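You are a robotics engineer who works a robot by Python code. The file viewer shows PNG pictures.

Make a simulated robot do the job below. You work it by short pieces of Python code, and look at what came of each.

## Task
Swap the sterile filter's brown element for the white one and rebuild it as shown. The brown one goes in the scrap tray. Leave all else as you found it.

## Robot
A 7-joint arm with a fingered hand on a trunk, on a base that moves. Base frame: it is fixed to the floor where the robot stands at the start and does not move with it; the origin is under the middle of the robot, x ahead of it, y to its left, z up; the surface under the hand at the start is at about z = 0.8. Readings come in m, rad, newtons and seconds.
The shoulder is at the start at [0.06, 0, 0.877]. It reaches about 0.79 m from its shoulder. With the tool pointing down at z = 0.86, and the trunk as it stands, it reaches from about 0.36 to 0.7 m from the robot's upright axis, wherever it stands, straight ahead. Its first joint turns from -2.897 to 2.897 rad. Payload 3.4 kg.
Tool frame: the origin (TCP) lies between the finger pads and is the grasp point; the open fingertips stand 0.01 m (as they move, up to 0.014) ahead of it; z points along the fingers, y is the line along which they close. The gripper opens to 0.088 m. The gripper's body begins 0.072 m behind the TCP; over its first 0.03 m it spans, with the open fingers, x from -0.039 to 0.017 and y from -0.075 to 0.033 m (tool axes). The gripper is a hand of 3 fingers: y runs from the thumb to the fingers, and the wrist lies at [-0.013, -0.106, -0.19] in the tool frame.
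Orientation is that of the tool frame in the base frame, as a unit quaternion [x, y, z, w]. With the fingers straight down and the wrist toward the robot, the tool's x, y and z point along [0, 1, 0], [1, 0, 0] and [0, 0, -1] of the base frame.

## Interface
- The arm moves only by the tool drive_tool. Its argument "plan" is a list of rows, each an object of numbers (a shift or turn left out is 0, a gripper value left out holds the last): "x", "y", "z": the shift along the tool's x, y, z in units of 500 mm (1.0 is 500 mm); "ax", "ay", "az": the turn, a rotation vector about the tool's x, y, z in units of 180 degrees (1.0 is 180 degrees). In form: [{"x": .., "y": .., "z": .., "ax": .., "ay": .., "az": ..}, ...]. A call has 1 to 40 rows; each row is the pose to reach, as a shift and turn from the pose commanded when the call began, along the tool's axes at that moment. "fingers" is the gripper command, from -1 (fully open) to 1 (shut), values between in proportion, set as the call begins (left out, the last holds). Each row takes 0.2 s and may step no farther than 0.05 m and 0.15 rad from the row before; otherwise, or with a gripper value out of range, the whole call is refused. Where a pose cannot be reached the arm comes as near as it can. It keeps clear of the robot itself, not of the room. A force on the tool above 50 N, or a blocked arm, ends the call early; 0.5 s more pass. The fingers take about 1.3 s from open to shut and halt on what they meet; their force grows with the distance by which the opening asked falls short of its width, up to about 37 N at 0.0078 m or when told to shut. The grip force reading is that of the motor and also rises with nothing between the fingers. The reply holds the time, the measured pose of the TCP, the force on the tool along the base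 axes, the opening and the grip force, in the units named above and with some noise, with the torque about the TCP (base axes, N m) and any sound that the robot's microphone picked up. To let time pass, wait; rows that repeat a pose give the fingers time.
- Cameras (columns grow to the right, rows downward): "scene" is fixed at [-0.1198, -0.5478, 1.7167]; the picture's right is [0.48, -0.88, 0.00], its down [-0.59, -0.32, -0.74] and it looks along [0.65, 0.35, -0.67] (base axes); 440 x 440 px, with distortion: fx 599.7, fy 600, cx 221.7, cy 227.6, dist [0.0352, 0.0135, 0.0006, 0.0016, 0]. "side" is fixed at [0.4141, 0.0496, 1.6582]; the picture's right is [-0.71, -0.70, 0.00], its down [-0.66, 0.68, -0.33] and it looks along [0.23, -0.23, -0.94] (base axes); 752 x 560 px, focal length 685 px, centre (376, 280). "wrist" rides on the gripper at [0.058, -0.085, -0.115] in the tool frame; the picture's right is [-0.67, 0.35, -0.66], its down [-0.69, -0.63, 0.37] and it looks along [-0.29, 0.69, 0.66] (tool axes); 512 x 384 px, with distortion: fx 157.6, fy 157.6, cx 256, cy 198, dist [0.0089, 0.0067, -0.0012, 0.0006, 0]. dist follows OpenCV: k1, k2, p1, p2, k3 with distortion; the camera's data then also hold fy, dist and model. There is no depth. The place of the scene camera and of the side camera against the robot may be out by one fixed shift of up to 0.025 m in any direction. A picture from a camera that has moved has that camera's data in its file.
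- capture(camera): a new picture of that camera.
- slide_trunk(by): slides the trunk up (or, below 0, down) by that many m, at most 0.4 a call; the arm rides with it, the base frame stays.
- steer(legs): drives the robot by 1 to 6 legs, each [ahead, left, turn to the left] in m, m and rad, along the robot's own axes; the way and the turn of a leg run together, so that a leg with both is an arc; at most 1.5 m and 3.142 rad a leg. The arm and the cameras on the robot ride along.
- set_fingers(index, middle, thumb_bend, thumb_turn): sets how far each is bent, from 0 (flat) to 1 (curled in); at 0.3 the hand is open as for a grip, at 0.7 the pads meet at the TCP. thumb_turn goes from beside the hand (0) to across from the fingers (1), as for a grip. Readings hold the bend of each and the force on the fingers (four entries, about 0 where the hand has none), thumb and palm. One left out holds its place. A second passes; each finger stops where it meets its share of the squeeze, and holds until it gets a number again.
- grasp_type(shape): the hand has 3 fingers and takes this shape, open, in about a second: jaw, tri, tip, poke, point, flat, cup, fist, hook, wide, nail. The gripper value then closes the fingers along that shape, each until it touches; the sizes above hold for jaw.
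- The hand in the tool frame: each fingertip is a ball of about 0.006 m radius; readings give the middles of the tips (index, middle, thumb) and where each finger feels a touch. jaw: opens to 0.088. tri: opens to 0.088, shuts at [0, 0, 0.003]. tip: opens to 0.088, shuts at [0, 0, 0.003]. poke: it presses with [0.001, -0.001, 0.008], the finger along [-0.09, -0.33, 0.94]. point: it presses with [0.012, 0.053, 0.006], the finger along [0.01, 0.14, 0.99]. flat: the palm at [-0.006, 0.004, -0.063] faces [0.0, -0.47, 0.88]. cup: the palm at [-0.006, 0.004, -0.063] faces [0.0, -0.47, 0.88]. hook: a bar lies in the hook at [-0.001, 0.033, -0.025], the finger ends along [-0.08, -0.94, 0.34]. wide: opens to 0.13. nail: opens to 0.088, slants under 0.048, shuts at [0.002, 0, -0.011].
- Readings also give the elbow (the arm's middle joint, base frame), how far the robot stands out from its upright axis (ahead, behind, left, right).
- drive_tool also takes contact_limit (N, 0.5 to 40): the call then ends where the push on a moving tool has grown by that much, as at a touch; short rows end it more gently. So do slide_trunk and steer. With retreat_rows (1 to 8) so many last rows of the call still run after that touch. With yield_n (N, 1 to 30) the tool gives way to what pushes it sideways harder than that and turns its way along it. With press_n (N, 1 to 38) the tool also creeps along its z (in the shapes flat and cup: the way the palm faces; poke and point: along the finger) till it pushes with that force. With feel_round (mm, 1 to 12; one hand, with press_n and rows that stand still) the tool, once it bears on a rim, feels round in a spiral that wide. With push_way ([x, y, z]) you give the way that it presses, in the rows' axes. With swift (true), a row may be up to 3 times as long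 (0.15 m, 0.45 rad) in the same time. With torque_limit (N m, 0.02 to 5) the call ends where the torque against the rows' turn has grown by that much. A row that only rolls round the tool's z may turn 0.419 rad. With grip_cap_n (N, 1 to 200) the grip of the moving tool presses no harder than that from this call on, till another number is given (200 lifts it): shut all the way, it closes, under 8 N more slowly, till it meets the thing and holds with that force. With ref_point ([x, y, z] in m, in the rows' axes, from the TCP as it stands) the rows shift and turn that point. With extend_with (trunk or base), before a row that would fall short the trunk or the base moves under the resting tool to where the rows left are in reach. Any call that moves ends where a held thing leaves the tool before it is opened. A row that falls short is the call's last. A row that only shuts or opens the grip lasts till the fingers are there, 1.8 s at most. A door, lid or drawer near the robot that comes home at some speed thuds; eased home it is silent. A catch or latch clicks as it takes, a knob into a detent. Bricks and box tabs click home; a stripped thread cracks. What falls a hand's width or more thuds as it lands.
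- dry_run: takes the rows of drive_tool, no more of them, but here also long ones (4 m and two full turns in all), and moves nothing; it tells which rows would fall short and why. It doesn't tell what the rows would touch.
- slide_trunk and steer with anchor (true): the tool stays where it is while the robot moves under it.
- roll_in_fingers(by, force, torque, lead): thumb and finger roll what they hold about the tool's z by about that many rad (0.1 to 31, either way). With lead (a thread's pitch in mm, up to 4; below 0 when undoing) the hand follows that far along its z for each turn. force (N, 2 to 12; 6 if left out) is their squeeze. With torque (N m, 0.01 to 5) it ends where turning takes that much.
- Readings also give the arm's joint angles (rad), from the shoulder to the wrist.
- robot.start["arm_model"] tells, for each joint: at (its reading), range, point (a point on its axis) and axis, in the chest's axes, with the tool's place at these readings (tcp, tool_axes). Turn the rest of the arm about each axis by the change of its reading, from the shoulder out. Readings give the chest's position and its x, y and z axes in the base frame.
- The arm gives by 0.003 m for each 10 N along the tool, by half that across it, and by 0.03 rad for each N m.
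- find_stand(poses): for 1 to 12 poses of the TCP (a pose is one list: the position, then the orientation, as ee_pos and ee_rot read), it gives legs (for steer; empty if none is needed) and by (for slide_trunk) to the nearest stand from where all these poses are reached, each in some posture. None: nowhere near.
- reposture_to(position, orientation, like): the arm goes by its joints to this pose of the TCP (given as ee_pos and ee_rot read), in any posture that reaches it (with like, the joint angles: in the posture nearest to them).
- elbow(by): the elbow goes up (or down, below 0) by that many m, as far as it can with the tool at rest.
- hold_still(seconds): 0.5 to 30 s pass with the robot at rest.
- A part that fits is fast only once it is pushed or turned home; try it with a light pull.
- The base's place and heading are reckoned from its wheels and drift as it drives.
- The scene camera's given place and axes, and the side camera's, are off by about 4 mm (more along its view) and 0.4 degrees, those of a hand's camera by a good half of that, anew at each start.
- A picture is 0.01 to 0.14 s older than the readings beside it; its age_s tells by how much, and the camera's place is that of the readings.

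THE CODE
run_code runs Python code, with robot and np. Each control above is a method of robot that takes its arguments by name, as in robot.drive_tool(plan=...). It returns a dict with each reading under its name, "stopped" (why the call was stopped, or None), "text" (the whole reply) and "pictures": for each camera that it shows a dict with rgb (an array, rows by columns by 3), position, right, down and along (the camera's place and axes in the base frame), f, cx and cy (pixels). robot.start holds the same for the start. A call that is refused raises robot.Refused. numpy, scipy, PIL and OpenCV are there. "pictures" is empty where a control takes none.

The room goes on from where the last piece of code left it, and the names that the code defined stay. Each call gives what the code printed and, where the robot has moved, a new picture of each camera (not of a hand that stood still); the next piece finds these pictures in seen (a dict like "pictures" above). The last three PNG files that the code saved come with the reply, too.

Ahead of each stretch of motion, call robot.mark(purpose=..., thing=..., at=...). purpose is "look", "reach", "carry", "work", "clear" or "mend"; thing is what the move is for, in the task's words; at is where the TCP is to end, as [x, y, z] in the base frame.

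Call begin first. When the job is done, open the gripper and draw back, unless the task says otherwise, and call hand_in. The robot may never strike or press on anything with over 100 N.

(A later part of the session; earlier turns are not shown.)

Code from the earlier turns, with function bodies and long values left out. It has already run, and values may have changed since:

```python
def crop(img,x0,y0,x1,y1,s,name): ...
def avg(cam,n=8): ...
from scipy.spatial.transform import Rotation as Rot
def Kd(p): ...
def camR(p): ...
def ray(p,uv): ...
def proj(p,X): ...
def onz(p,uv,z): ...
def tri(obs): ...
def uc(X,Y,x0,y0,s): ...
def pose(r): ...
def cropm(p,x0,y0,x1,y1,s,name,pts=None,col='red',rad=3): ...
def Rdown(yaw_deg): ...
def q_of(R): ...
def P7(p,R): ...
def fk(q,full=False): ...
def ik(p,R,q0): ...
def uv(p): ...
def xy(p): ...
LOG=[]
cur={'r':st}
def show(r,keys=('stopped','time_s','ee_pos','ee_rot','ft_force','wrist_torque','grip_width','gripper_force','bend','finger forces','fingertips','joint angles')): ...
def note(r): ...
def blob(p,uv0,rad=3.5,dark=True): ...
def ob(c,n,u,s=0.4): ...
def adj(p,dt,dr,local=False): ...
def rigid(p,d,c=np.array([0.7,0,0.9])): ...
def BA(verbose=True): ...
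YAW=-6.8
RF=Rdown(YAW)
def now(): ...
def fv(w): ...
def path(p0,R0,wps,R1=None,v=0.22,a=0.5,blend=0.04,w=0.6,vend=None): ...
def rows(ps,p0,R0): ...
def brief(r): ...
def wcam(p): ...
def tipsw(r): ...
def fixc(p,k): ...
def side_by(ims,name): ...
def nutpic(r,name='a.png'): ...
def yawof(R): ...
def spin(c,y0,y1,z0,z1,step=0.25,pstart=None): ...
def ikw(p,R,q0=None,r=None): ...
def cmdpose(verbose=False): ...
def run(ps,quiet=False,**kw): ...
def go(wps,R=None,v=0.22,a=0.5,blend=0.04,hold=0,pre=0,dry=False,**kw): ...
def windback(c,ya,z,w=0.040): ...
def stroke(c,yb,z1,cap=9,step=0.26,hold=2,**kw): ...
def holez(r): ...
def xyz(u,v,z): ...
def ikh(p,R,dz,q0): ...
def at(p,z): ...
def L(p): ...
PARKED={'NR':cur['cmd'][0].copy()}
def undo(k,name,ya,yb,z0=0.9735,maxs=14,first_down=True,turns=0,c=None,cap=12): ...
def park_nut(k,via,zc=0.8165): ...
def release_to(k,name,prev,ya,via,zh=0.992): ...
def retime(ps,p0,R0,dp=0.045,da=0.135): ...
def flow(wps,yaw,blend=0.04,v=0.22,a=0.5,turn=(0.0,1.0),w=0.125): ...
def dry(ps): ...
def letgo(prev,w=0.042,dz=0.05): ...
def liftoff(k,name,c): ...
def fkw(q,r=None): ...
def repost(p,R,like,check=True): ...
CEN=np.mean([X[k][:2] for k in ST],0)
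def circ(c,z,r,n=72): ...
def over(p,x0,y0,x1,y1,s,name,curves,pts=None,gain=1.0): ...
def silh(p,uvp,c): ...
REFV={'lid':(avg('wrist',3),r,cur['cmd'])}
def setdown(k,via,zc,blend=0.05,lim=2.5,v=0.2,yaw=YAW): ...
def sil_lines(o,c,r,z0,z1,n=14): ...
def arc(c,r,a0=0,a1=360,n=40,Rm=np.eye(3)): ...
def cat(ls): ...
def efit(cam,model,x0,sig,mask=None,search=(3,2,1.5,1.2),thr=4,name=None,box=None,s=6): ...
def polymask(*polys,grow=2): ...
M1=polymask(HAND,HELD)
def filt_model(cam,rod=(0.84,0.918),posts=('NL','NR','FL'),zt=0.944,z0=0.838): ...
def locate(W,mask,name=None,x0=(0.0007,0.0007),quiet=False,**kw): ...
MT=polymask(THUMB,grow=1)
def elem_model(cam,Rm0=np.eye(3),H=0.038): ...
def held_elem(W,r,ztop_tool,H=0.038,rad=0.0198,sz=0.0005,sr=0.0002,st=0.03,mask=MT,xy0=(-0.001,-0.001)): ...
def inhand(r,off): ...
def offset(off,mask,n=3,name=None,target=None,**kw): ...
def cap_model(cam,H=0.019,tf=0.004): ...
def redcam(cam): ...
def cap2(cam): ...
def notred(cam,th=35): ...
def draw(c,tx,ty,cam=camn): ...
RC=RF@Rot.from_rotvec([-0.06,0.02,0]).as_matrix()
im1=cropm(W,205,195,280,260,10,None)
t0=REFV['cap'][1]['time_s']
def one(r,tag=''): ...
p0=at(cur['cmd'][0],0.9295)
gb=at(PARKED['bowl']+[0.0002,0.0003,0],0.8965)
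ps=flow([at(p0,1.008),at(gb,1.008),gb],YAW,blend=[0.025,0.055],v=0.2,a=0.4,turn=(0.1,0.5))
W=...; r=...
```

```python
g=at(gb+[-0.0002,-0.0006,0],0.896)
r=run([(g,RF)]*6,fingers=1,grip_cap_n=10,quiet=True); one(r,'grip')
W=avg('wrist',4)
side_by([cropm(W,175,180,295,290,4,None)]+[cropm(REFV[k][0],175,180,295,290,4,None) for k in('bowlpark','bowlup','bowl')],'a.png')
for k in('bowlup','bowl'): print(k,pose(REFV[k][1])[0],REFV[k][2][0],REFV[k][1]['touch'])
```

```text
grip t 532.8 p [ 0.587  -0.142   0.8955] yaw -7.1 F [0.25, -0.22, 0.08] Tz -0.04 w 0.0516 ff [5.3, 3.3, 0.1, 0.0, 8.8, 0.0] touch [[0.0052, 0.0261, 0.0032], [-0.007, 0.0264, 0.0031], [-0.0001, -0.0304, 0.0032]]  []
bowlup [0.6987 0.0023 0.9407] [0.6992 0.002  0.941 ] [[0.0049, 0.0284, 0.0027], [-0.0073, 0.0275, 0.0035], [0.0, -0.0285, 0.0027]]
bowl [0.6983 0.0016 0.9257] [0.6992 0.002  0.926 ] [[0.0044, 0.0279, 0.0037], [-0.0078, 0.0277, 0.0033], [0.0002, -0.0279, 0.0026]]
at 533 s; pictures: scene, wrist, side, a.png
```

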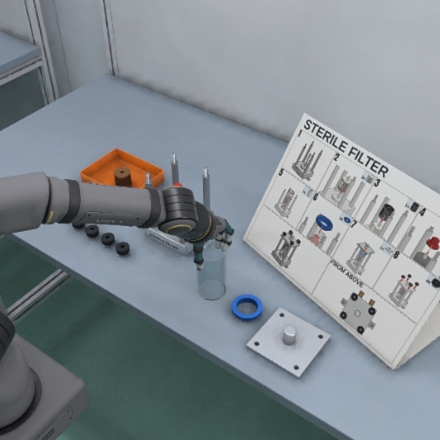

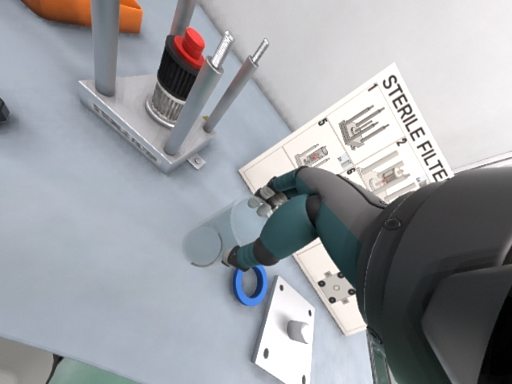

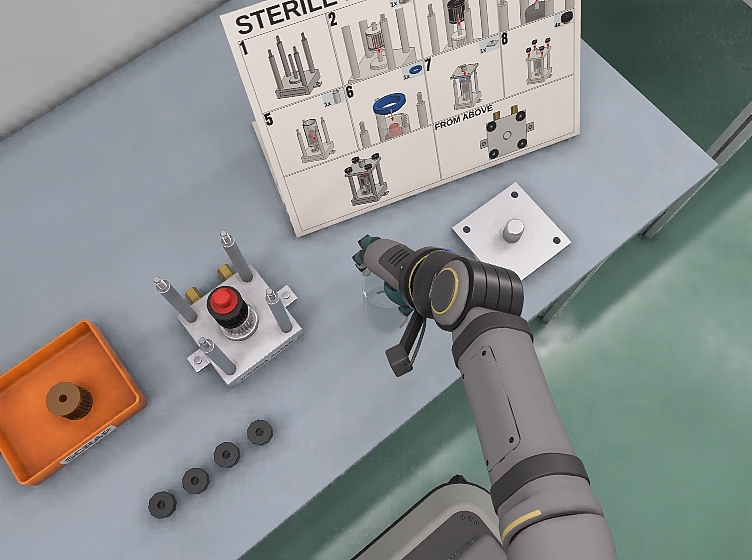

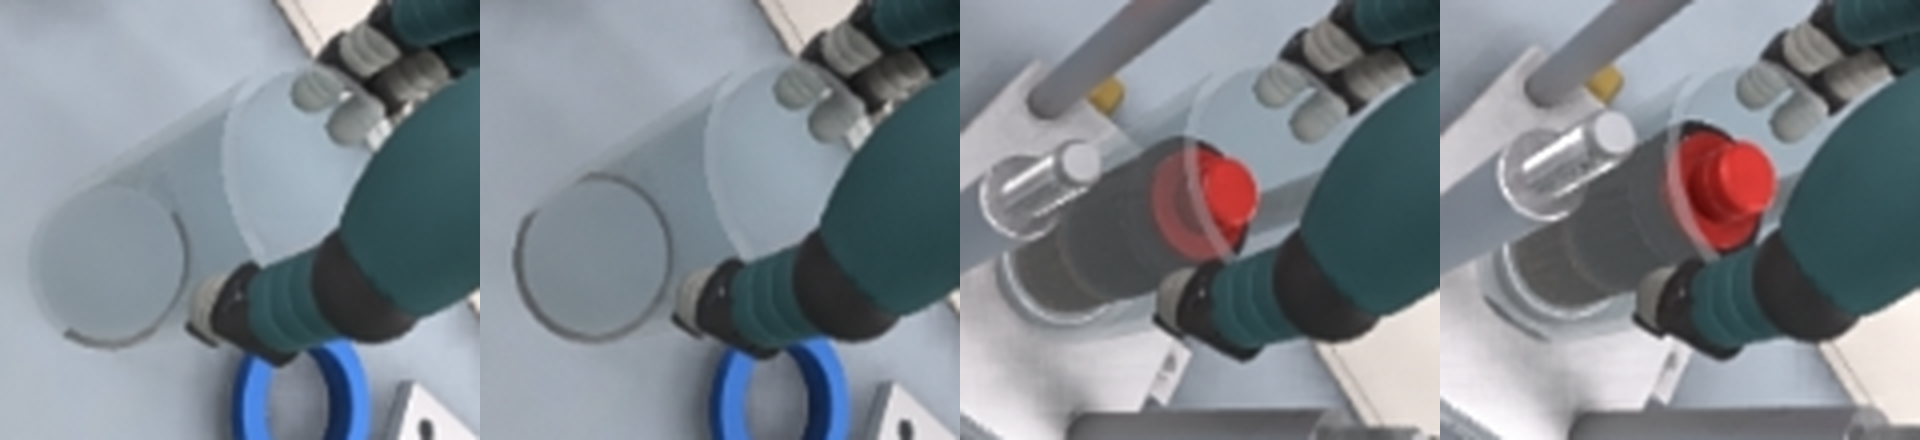

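```python
robot.mark(purpose='carry',thing='clear bowl',at=[0.701,0.002,0.926])
tgt=np.array([0.7015,0.002,1.025])
ps=flow([at(g,1.092),at(tgt,1.092),tgt],YAW,blend=[0.06,0.025],v=0.2,a=0.4)
for p,R in ps: print(p.round(4),end=' ')
if dry(ps):
    r=run(ps,quiet=True); one(r,'carry'); print(r['joint angles'])
    W=avg('wrist',10); cam=wcam(W); p,R=pose(r)
    f=locate(W,M1,'b.png',rod=None)
    top=p+R@[-0.001,-0.002,-0.0142]; bot=p+R@[-0.001,-0.003,0.096]
    a1=over(cam,160,170,300,300,6,None,[circ(top,top[2],0.0285),circ(bot,bot[2],0.0285)])
    side_by([a1,cropm(W,160,170,300,300,6,None)],'a.png')
    C=avg('scene',12); side_by([over(fixc(C,'C'),150,125,215,215,10,None,[circ(top,top[2],0.0285),circ(bot,bot[2],0.0285)]),cropm(C,150,125,215,215,10,None)],'c.png')
```

```text
[ 0.5872 -0.1427  0.9039] [ 0.5872 -0.1427  0.9274] [ 0.5872 -0.1427  0.9649] [ 0.5872 -0.1427  1.0046] [ 0.5877 -0.1421  1.0442] [ 0.598  -0.129   1.0791] [ 0.6207 -0.1002  1.0918] [ 0.6453 -0.0691  1.092 ] [ 0.6699 -0.038   1.092 ] [ 0.6942 -0.0072  1.0895] [0.7015 0.002  1.0564] [0.7015 0.002  1.0329] [0.7015 0.002  1.025 ] 13 rows: every row is in reach
carry t 535.9 p [0.7037 0.0015 1.0242] yaw -7.1 F [0.1, 0.0, -1.2] Tz 0.0 w 0.0499 ff [5.7, 3.1, 0.0, 0.0, 8.7, 0.1] touch [[0.0053, 0.026, 0.0029], [-0.0064, 0.0262, 0.0036], [0.0015, -0.0304, 0.0021]]  []
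[0.702, 0.25, 0.775, 1.365, -0.22, 0.949, 0.073]
filter shift [-0.43  1.26] yaw 0.0047 rp 0.0072 +- [0.1  0.08] res 0.07 n 119
at 536 s; pictures: scene, wrist, side, b.png, a.png, c.png
```

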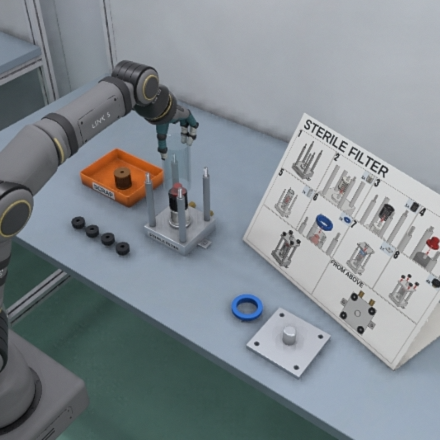

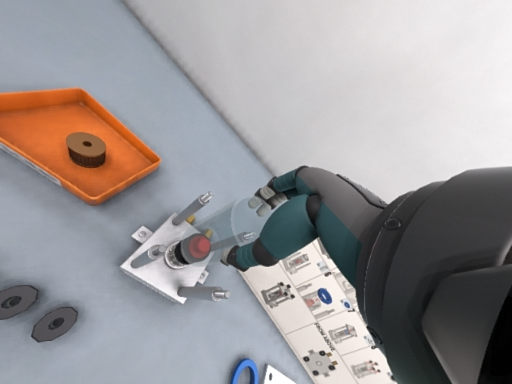

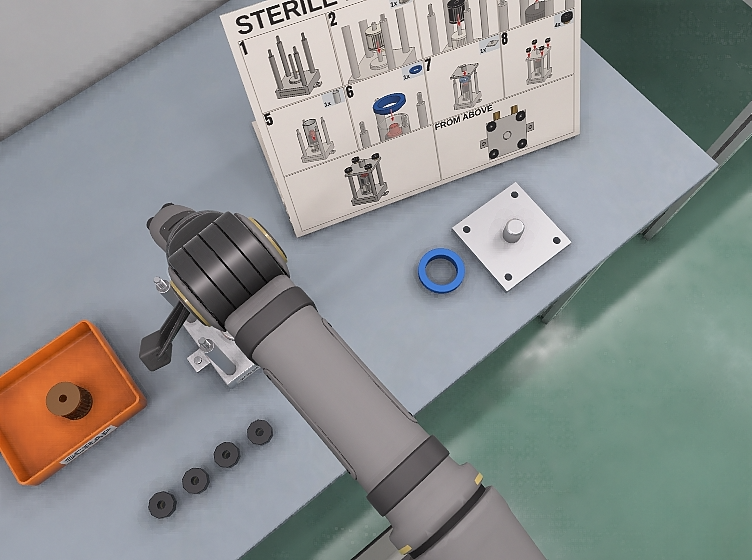

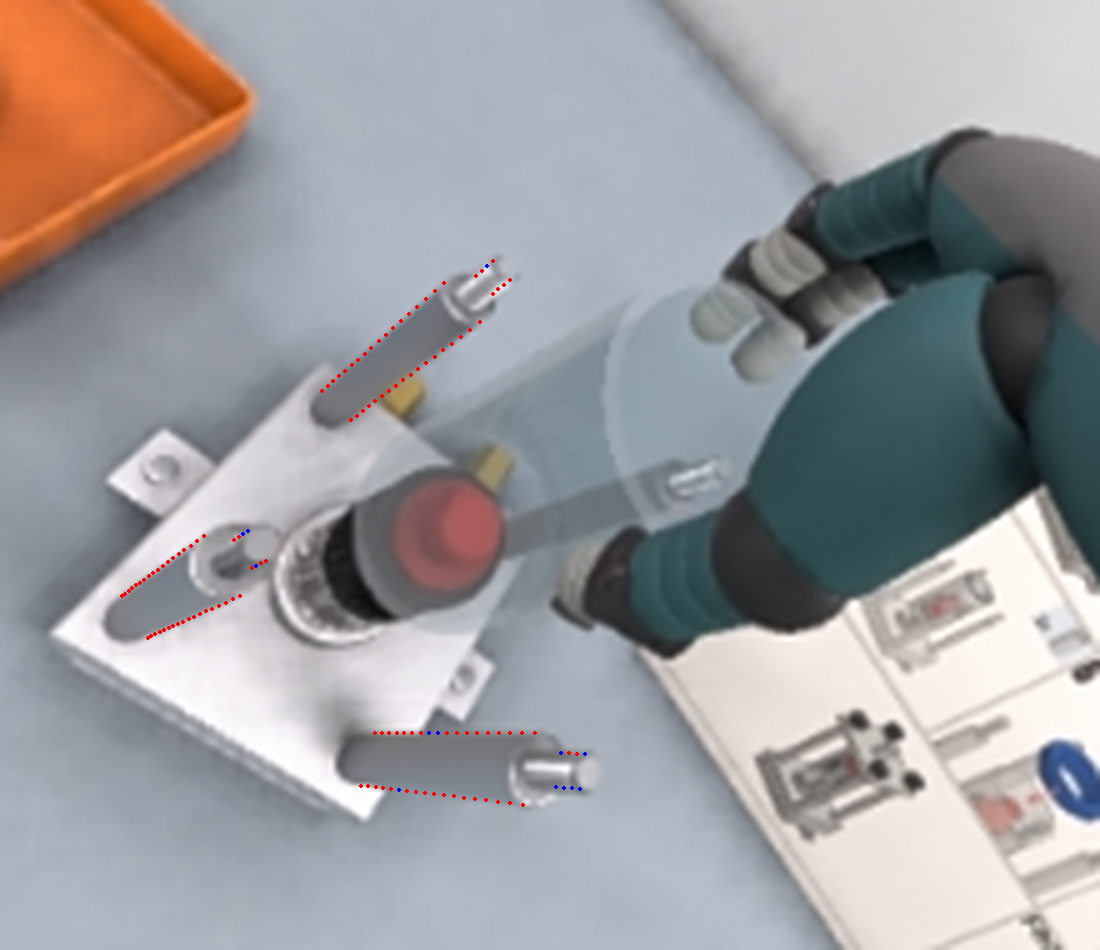

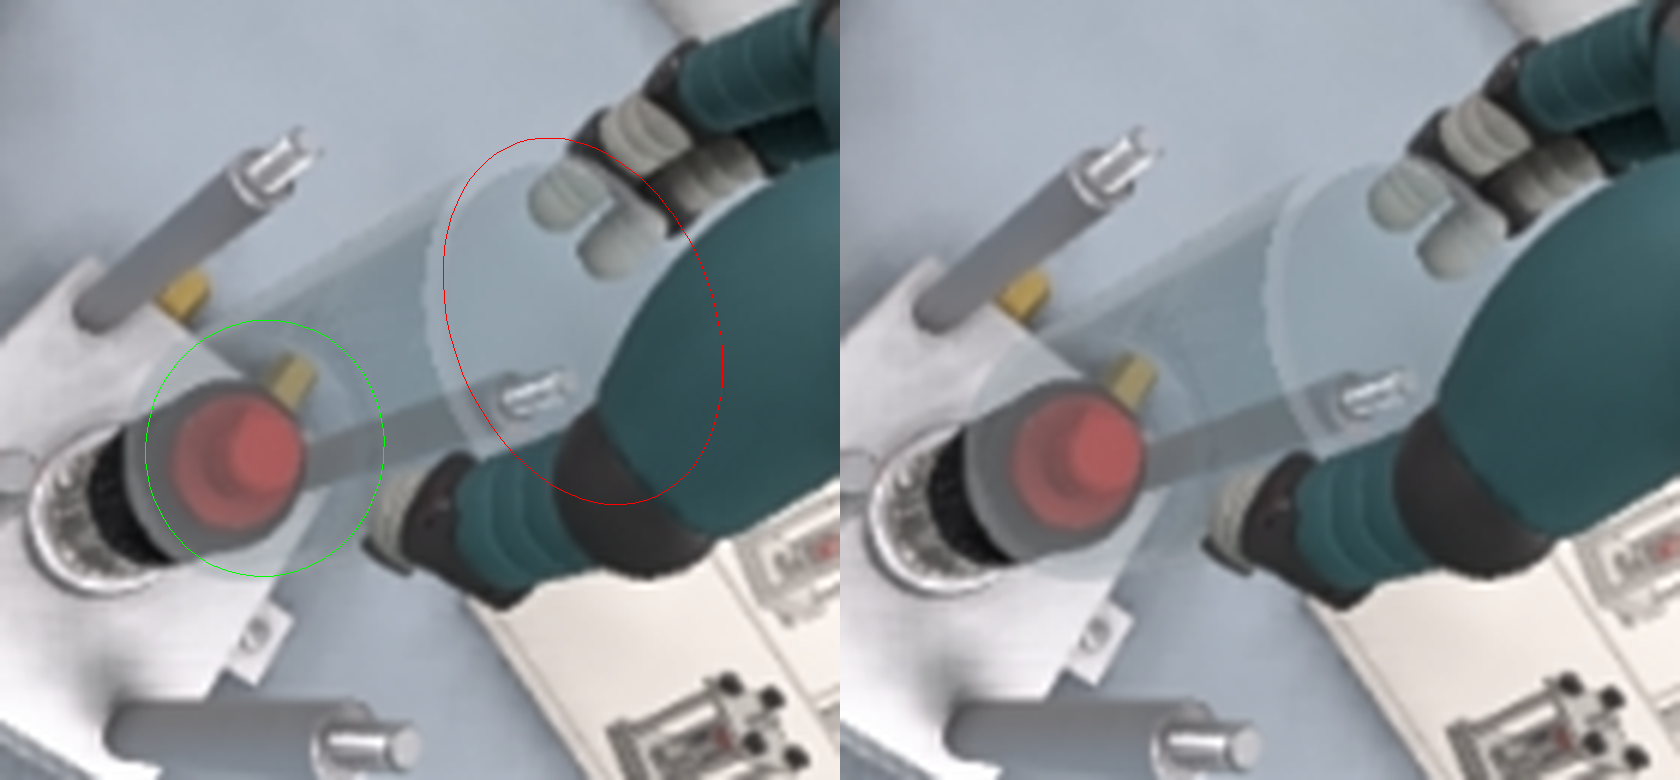

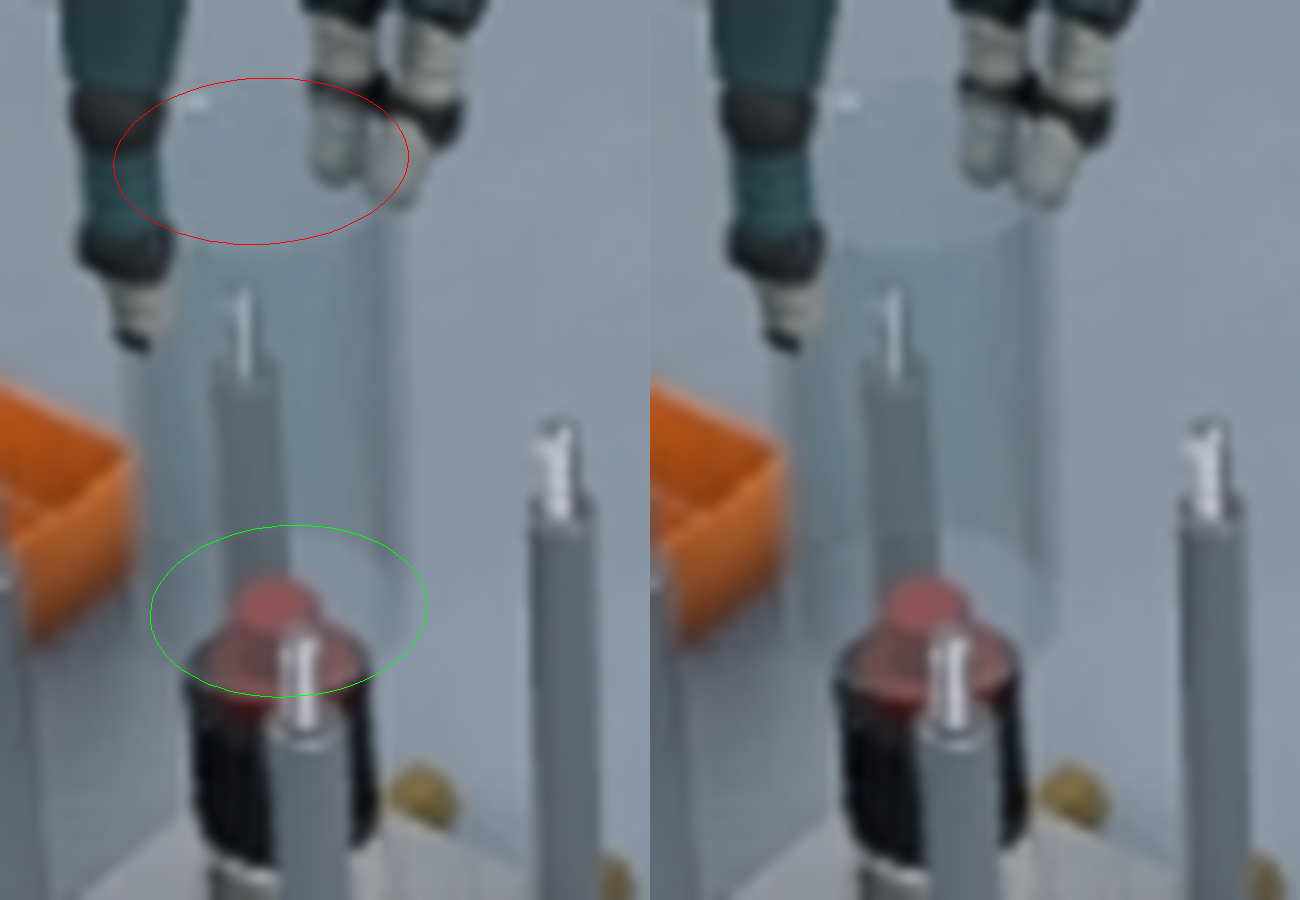

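```python
def bowl_model(cam,H=0.1104):
    def m(x):
        Rm=Rot.from_rotvec([x[3],x[4],0]).as_matrix(); c=np.array(x[:3]); d=np.array(cam['position'])-c; a=np.degrees(np.arctan2(d[1],d[0]))
        b=c-Rm[:,2]*x[7]
        return cat([arc(c,x[5],a-60,a+30,20,Rm),arc(c,x[6],a-60,a+30,20,Rm),arc(c,x[5],a+170,a+235,14,Rm),arc(b,x[5],a-80,a+75,30,Rm)])
    return m
ims=[];BF={}
for nm,(Wx,rx) in dict(now=(W,r),up=REFV['bowlup'][:2],park=REFV['bowlpark'][:2]).items():
    cam=wcam(Wx); p,R=pose(rx); y0=-0.002 if nm=='now' else 0
    x,sd,md,n,im=efit(cam,bowl_model(cam),list(p+R@[-0.001,y0,-0.0105])+[0,0.03 if nm=='now' else 0,0.0285,0.026,0.1075],[0.002,0.001,0.003,0.04,0.04,0.0003,0.001,0.001],MT,search=(2,1.5,1.2,1),box=(170,180,290,280),s=5,thr=1.5)
    bot=x[:3]-Rot.from_rotvec([x[3],x[4],0]).as_matrix()[:,2]*x[7]; BF[nm]=(x,bot)
    print(nm,x.round(4),sd.round(4),'top tool',(R.T@(x[:3]-p)).round(4),'bot tool',(R.T@(bot-p)).round(4),'bot',bot,md,n); ims.append(im)
side_by(ims,'a.png')
```

```text
now [ 0.7001  0.001   1.0359 -0.0162 -0.011   0.0287  0.0258  0.1187] [0.0009 0.0007 0.0012 0.0043 0.0042 0.0003 0.0003 0.0034] top tool [-0.0009 -0.0035 -0.0117] bot tool [-0.0024 -0.0023  0.1069] bot [ 0.7014 -0.0009  0.9173] 0.12699685677070852 56
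up [ 0.6962  0.0012  0.954   0.0207 -0.0142  0.0286  0.0256  0.1077] [0.0007 0.0005 0.0009 0.0025 0.0034 0.0003 0.0003 0.001 ] top tool [-0.0014 -0.0023 -0.0133] bot tool [ 0.0009 -0.0012  0.0944] bot [0.6977 0.0035 0.8463] 0.11143369227987171 55
park [ 0.5858 -0.1429  0.9085 -0.0021 -0.0046  0.0287  0.0259  0.1107] [0.0011 0.0009 0.0014 0.0039 0.0038 0.0004 0.0004 0.0023] top tool [-0.0005 -0.0019 -0.0122] bot tool [-0.0007 -0.0013  0.0985] bot [ 0.5863 -0.1431  0.7978] 0.11187002328724543 61
at 536 s; pictures: a.png
```

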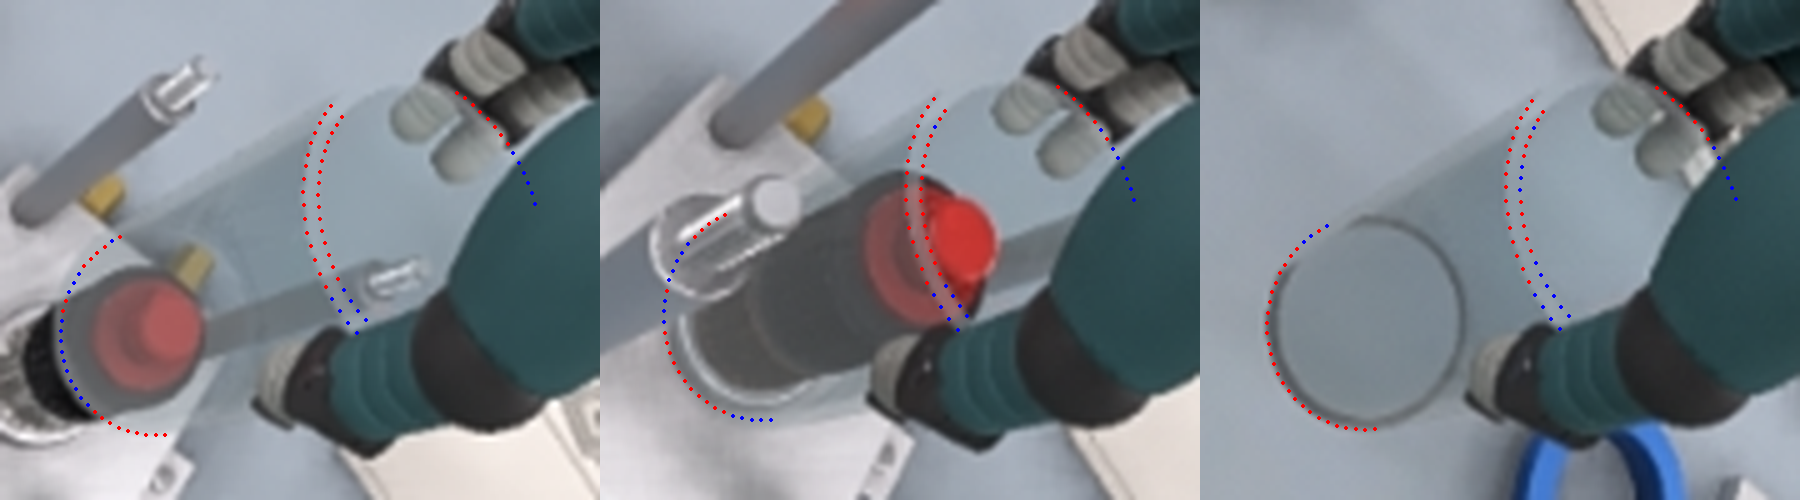

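```python
def bowl_model(cam,H=0.109,a0=-80,a1=95):
    def m(x):
        Rm=Rot.from_rotvec([x[3],x[4],0]).as_matrix(); c=np.array(x[:3]); o=np.array(cam['position']); d=o-c; a=np.degrees(np.arctan2(d[1],d[0]))
        b=c-Rm[:,2]*H
        P,T=sil_lines(Rm.T@(o-c),np.zeros(3),x[5],-0.085,-0.015,16)
        return cat([arc(c,x[5],a-60,a+30,20,Rm),arc(c,x[6],a-60,a+30,20,Rm),arc(c,x[5],a+170,a+215,10,Rm),arc(b,x[5],a+a0,a+a1,36,Rm),(P@Rm.T+c,T@Rm.T)])
    return m
def bowlfit(Wx,rx,t0=(0,0),y0=-0.003,mask=MT):
    cam=wcam(Wx); p,R=pose(rx)
    x,sd,md,n,im=efit(cam,bowl_model(cam),list(p+R@[-0.0006,y0,-0.012])+[t0[0],t0[1],0.0286,0.0258],[0.002,0.001,0.0004,0.04,0.04,0.0001,0.0002],mask,search=(1.5,1.2,1),box=(170,180,290,280),s=7,thr=1.5)
    bot=x[:3]-Rot.from_rotvec([x[3],x[4],0]).as_matrix()[:,2]*0.109
    print(x.round(4),sd.round(4),'top tool',(R.T@(x[:3]-p)).round(4),'bot tool',(R.T@(bot-p)).round(4),'bot',bot,md,n); return x,bot,im
x,bot,im=bowlfit(W,r,(0.015,0.025)); x2,bot2,im2=bowlfit(*REFV['bowlpark'][:2],y0=-0.0015)
side_by([im,im2],'a.png'); print('err mm',((CEN+f[:2]-bot[:2])*1000).round(2))
C=avg('scene',12); over(fixc(C,'C'),150,125,215,215,10,'c.png',[circ(x,x[2],0.0285),circ(bot,bot[2],0.0285)])
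```

```text
[ 0.6971  0.0029  1.0398  0.0158 -0.0056  0.0287  0.0258] [0.0005 0.0004 0.0007 0.0018 0.003  0.0001 0.0001] top tool [ 0.0006 -0.0067 -0.0156] bot tool [ 0.0026 -0.0066  0.0934] bot [0.6977 0.0047 0.9308] 0.12942028134533445 87
[ 0.5856 -0.1428  0.9087  0.0025 -0.003   0.0287  0.0259] [0.0006 0.0004 0.0008 0.002  0.003  0.0002 0.0002] top tool [-0.0005 -0.002  -0.0124] bot tool [-0.0001 -0.0017  0.0966] bot [ 0.5859 -0.1425  0.7997] 0.11639109958610233 84
err mm [-0.22 -2.19]
at 536 s; pictures: a.png, c.png
```

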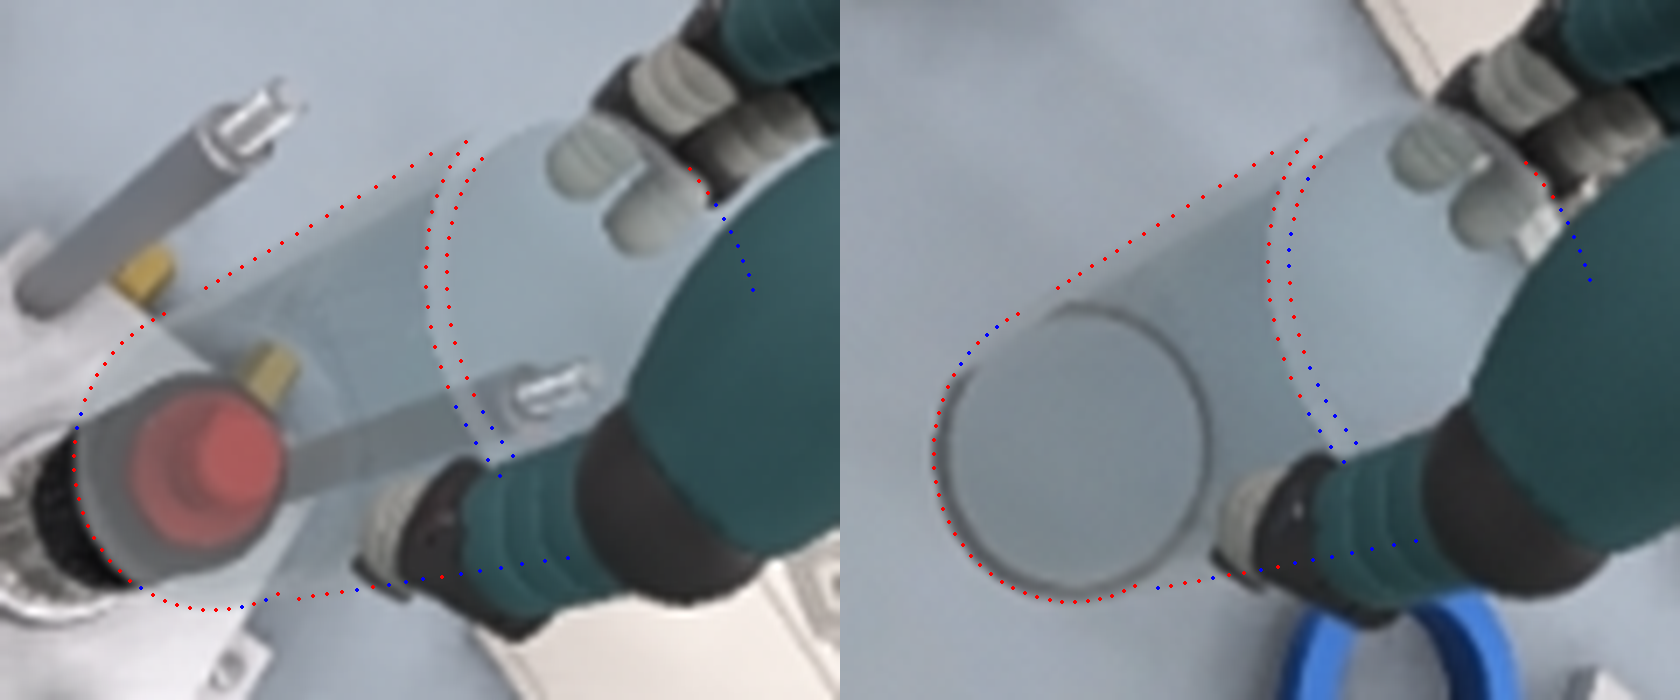

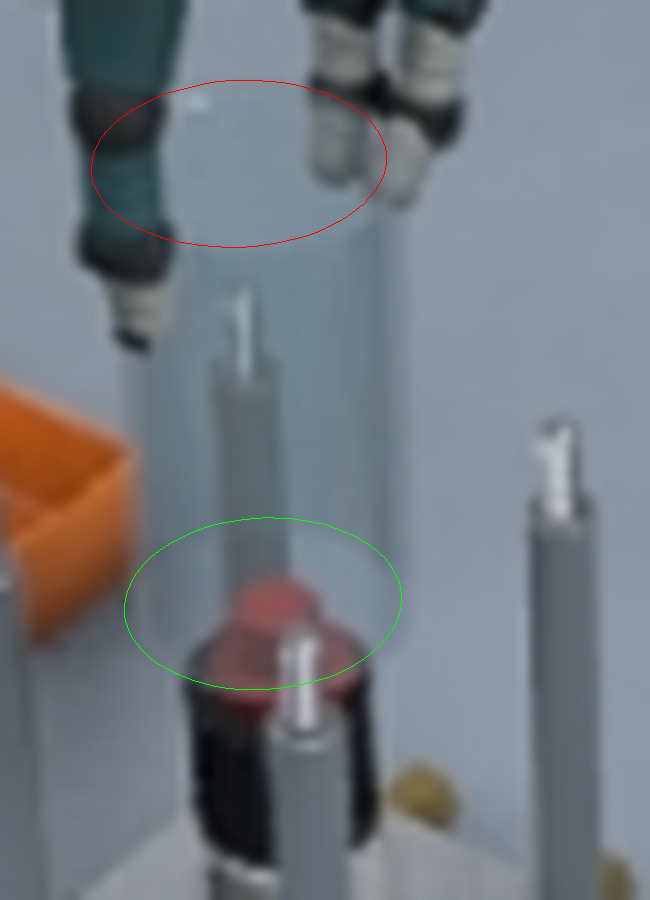

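```python
RB=RF@Rot.from_rotvec([-0.018,-0.02,0]).as_matrix(); b=np.array([0.0016,-0.0052,0.0966])
cb=CEN+[0.0004,0.0008]-(RB@b)[:2]; print(cb)
ps=flow([at(cb,1.015),at(cb,0.938)],RB,blend=0.005,v=0.1,a=0.3,turn=(0,0.3))
r=run(ps,quiet=True); one(r,'down')
if not r['stopped'] and abs(r['ft_force'][2]+0.5)<2.5:
    r=go([at(cb,0.921)],R=RB,v=0.015,contact_limit=3,quiet=True); one(r,'seat'); print(cur['cmd'][0])
W=avg('wrist',8); side_by([cropm(W,160,180,290,290,6,None),cropm(REFV['bowl'][0],160,180,290,290,6,None)],'a.png')
C=avg('scene',12); over(fixc(C,'C'),150,160,215,245,10,'c.png',[circ(CEN,0.9385,0.0285),circ(CEN,0.829,0.0285)])
```

```text
[0.7018 0.0019]
down t 537.7 p [0.7024 0.0017 0.9377] yaw -7.0 F [0.0, 0.1, -1.0] Tz -0.01 w 0.0515 ff [5.6, 3.4, 0.1, 0.0, 8.8, 0.0] touch [[0.0046, 0.0262, 0.0028], [-0.0084, 0.0257, 0.0022], [-0.0002, -0.031, 0.0027]]  []
seat t 539.6 p [0.7013 0.0019 0.9257] yaw -7.0 F [0.1, -0.3, -0.6] Tz 0.0 w 0.0504 ff [6.0, 3.5, 0.0, 0.0, 9.3, 0.0] touch [[0.0053, 0.0256, 0.0039], [-0.0087, 0.0264, 0.003], [0.0013, -0.0299, 0.003]] stopped in row 6: the force on the tool changed by as much as was aske []
[0.702  0.0029 0.9259]
at 540 s; pictures: scene, wrist, side, a.png, c.png
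```

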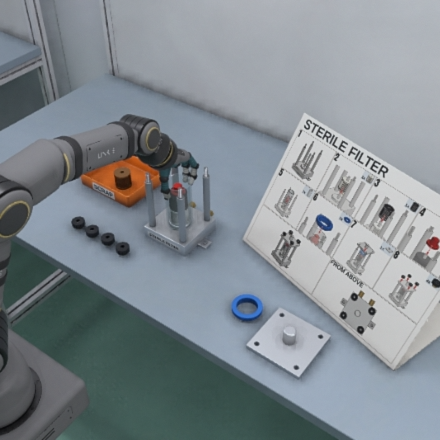

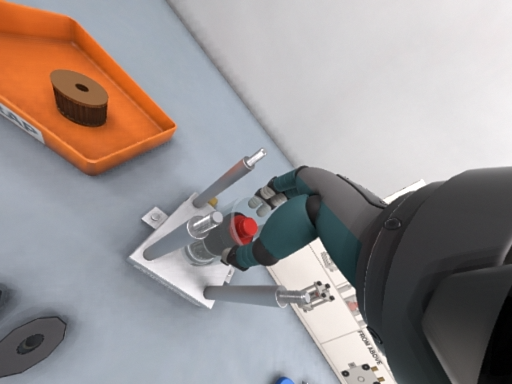

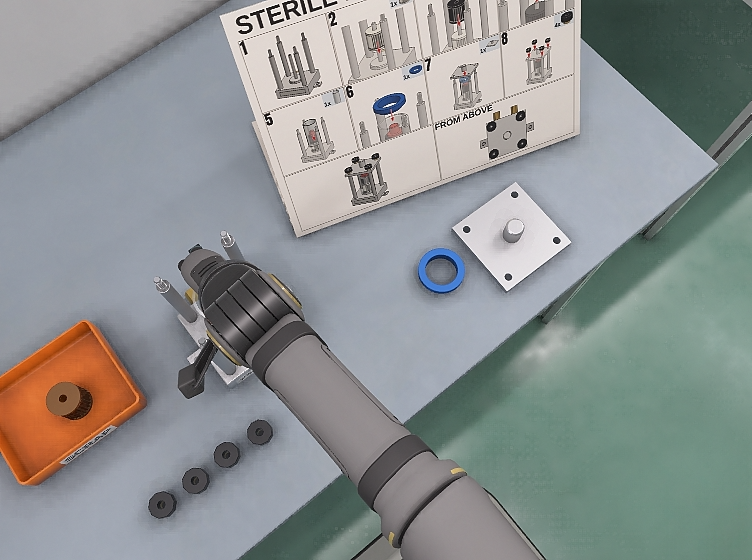

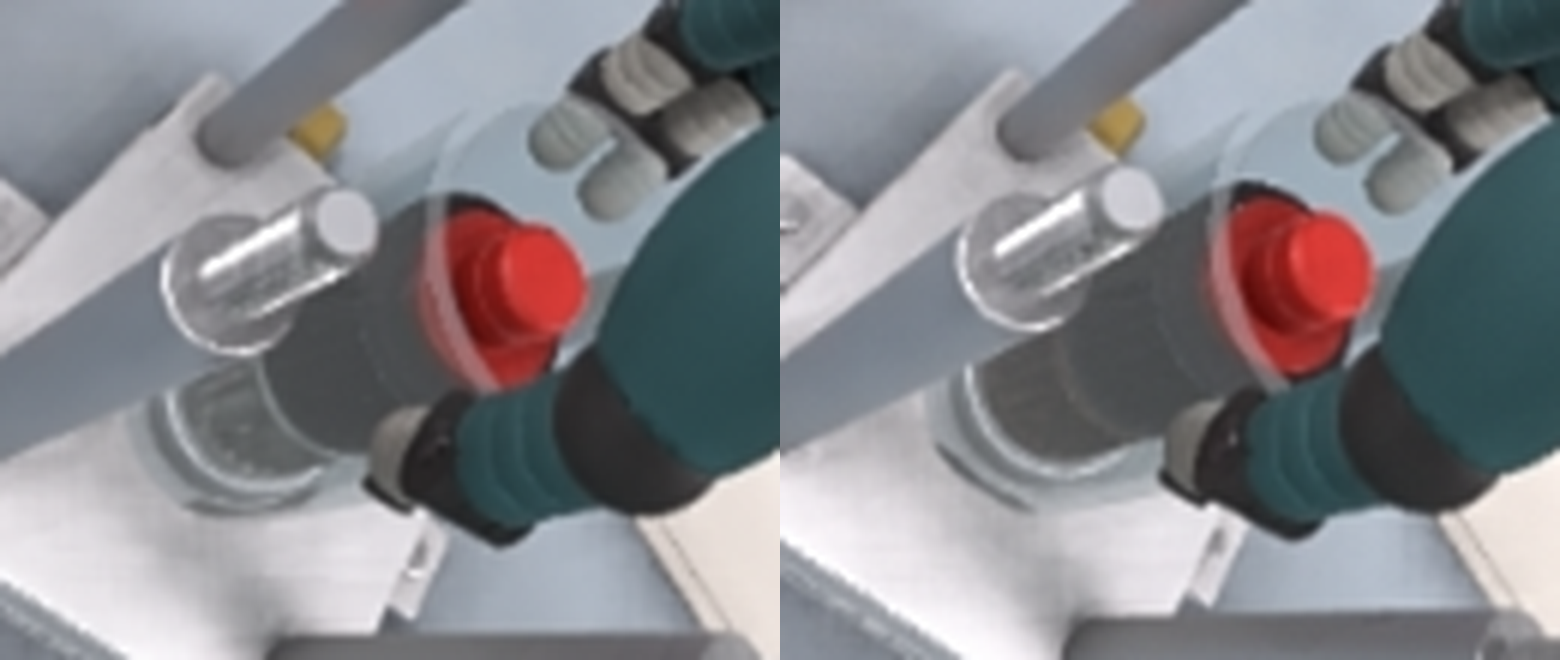

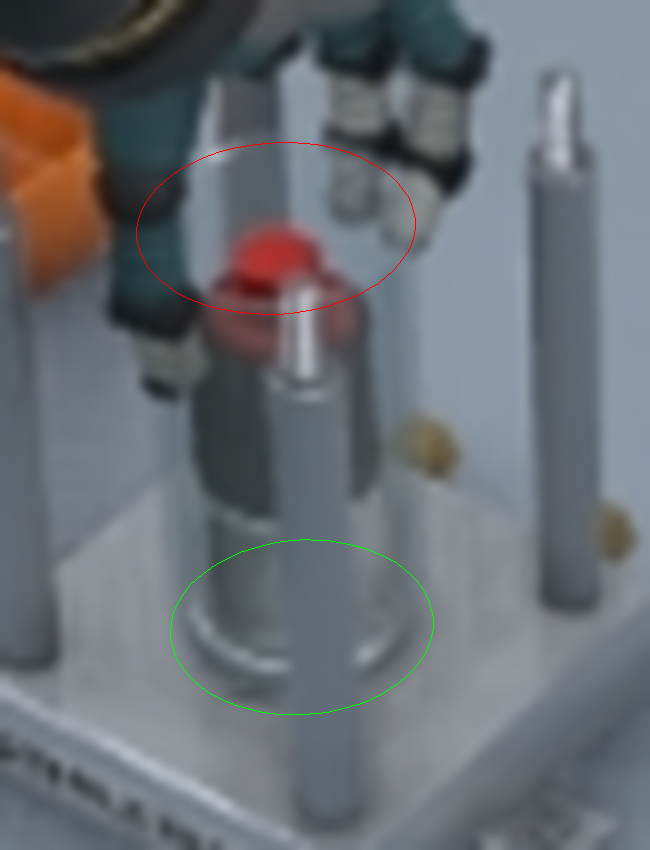

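```python
p0=cur['cmd'][0].copy()
robot.mark(purpose='clear',thing='clear bowl',at=L(at(p0,1.0)))
r=run([(at(p0,0.9255),RB)]*2,fingers=fv(0.076),quiet=True); one(r,'open')
gr=at(PARKED['ring']+[-0.0008,0.0,0],0.8135)
ps=flow([at(p0,1.008),at(xyz(0.62,-0.08,1),1.008),at(gr,0.90),gr],YAW,blend=[0.025,0.05,0.045],v=0.22,a=0.45,turn=(0.1,0.5))
for p,R in ps: print(p.round(4),end=' ')
if dry(ps) and r['grip_width']>0.068:
    robot.mark(purpose='reach',thing='blue ring',at=L(gr))
    r=run(ps,quiet=True); one(r,'reach'); print(r['joint angles'])
    W=avg('wrist',4); W0,r0,c0=REFV['ringpark']; print(pose(r0)[0],r0['touch'],r0['grip_width'])
    side_by([cropm(W,200,180,295,280,7,None),cropm(W0,200,180,295,280,7,None)],'a.png')
    S=avg('side',8); C=avg('scene',8)
    side_by([over(fixc(S,'S'),170,240,300,390,6,None,[circ(CEN,0.9385,0.0285)]),over(fixc(C,'C'),140,160,225,260,8,None,[circ(CEN,0.9385,0.0285)])],'b.png')
```

```text
open t 540.9 p [0.7027 0.0013 0.926 ] yaw -7.0 F [0.3, -0.3, 0.7] Tz -0.02 w 0.0767 ff [0.0, 0.0, 0.1, 0.1, 0.0, 0.1] touch None  []
[0.702  0.0029 0.9334] [0.702  0.0029 0.957 ] [0.701  0.0012 0.9949] [ 0.6824 -0.0293  1.008 ] [ 0.6609 -0.0644  1.008 ] [ 0.6395 -0.0995  1.008 ] [ 0.6184 -0.1345  1.0049] [ 0.6006 -0.1662  0.9864] [ 0.5887 -0.1899  0.9551] [ 0.5785 -0.2111  0.9213] [ 0.5723 -0.2239  0.8829] [ 0.5711 -0.2264  0.845 ] [ 0.5711 -0.2264  0.8214] [ 0.5711 -0.2264  0.8135] 14 rows: every row is in reach
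reach t 544.3 p [ 0.5704 -0.2283  0.8129] yaw -6.9 F [0.2, -0.7, 0.1] Tz -0.03 w 0.0767 ff [0.1, 0.0, 0.1, 0.0, 0.0, 0.1] touch None  []
[1.269, 0.422, 0.604, 1.838, 0.41, 0.499, -1.08]
[ 0.5712 -0.2268  0.8129] [[0.0038, 0.027, 0.0024], [-0.0088, 0.0271, 0.003], [-0.0023, -0.0307, 0.0015]] 0.0515
at 544 s; pictures: scene, wrist, side, a.png, b.png
```

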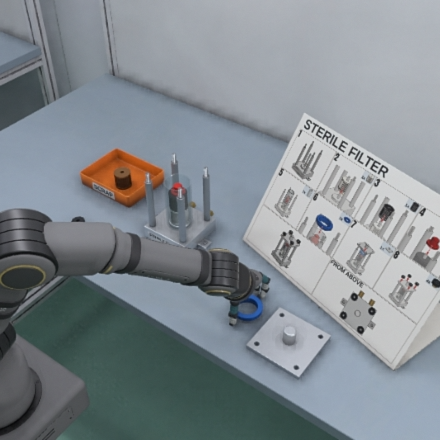

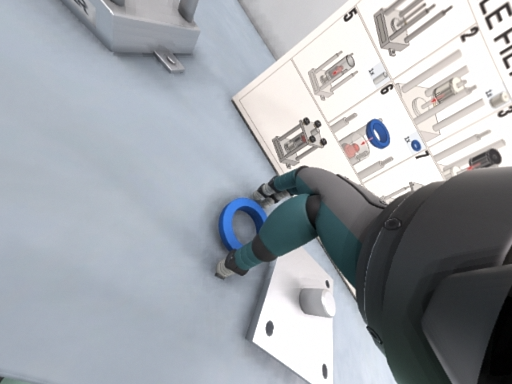

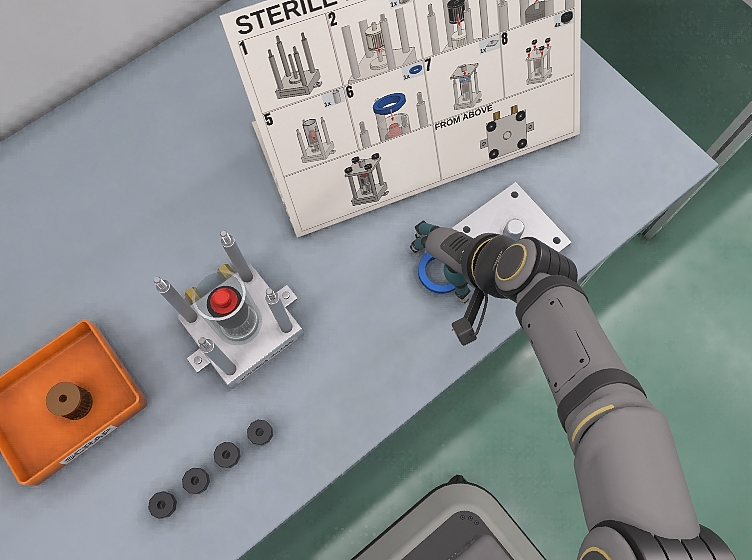

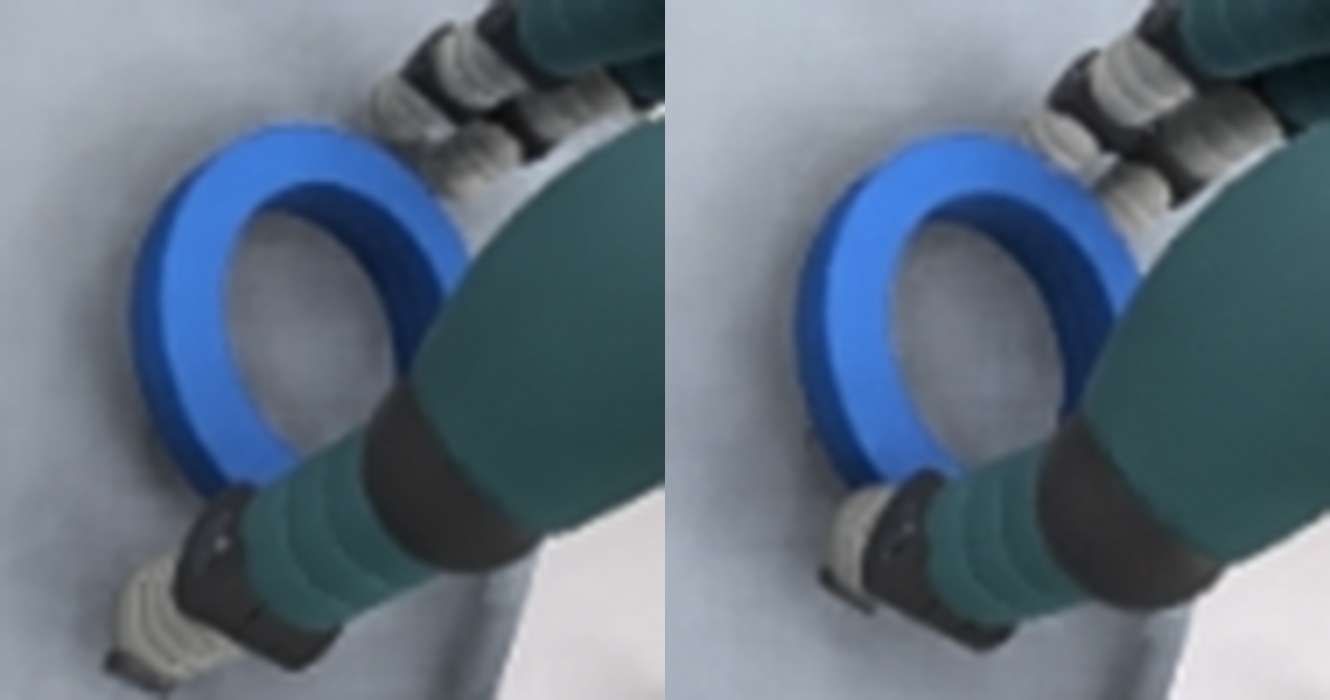

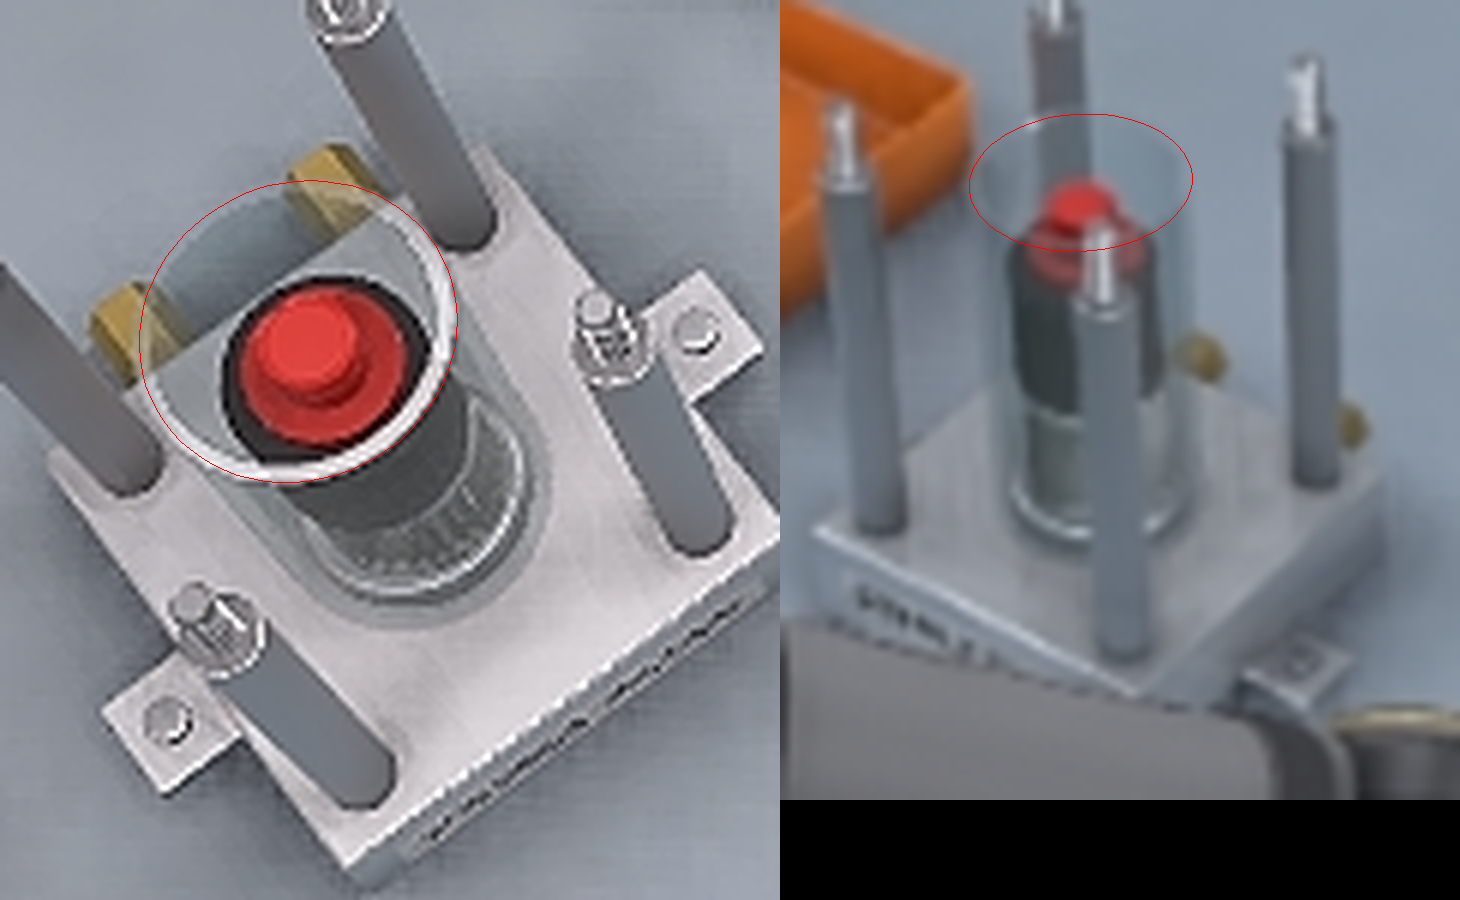

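```python
g=np.array([0.5705,-0.2272,0.8128])
r=run([(g,RF)]*6,fingers=1,grip_cap_n=8,quiet=True); one(r,'grip')
def ring_model(cam):
    def m(x):
        Rm=Rot.from_rotvec([x[3],x[4],0]).as_matrix(); c=np.array(x[:3]); d=np.array(cam['position'])-c; a=np.degrees(np.arctan2(d[1],d[0]))
        return cat([arc(c,x[5],0,360,60,Rm),arc(c,x[6],0,360,40,Rm),arc(c-Rm[:,2]*x[7],x[5],a-75,a+75,24,Rm)])
    return m
def ringfit(Wx,rx,t0=(-0.001,-0.001,-0.0005),mask=MT,st=0.03,sr=0.0001,rr=(0.0295,0.020,0.0078)):
    cam=wcam(Wx); p,R=pose(rx)
    x,sd,md,n,im=efit(cam,ring_model(cam),list(p+R@np.array(t0))+[0,0,*rr],[0.003,0.003,0.001,st,st,sr,0.001,0.0005],mask,search=(2.5,1.5,1.2,1),box=(200,180,295,280),s=7,thr=3)
    print(x.round(4),sd.round(4),'top tool',(R.T@(x[:3]-p)).round(4),md,n); return x,im
W=avg('wrist',4); x,im=ringfit(W,r); x2,im2=ringfit(*REFV['ring'][:2]); side_by([im,im2],'a.png'); print(pose(REFV['ring'][1])[0])
```

```text
grip t 546.0 p [ 0.5715 -0.2273  0.8121] yaw -6.9 F [0.06, 0.02, -0.12] Tz 0.01 w 0.0544 ff [3.5, 2.7, 0.0, 0.1, 6.1, 0.0] touch [[0.0037, 0.0262, 0.0034], [-0.0087, 0.0266, 0.0036], [-0.0013, -0.0312, 0.0024]]  []
[ 0.5679 -0.2288  0.8128 -0.0095 -0.0154  0.0295  0.0205  0.0078] [0.0006 0.0004 0.0009 0.0097 0.0105 0.0001 0.0001 0.0003] top tool [-0.0019 -0.0034 -0.0007] 0.025525704415984247 68
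[ 0.6958  0.0018  0.9484 -0.0033 -0.0055  0.0295  0.0205  0.0076] [0.0006 0.0003 0.0008 0.0096 0.0102 0.0001 0.0001 0.0003] top tool [-0.0015 -0.0031 -0.0003] 0.09085271725876856 67
[0.699  0.0029 0.9481]
at 546 s; pictures: scene, wrist, side, a.png
```

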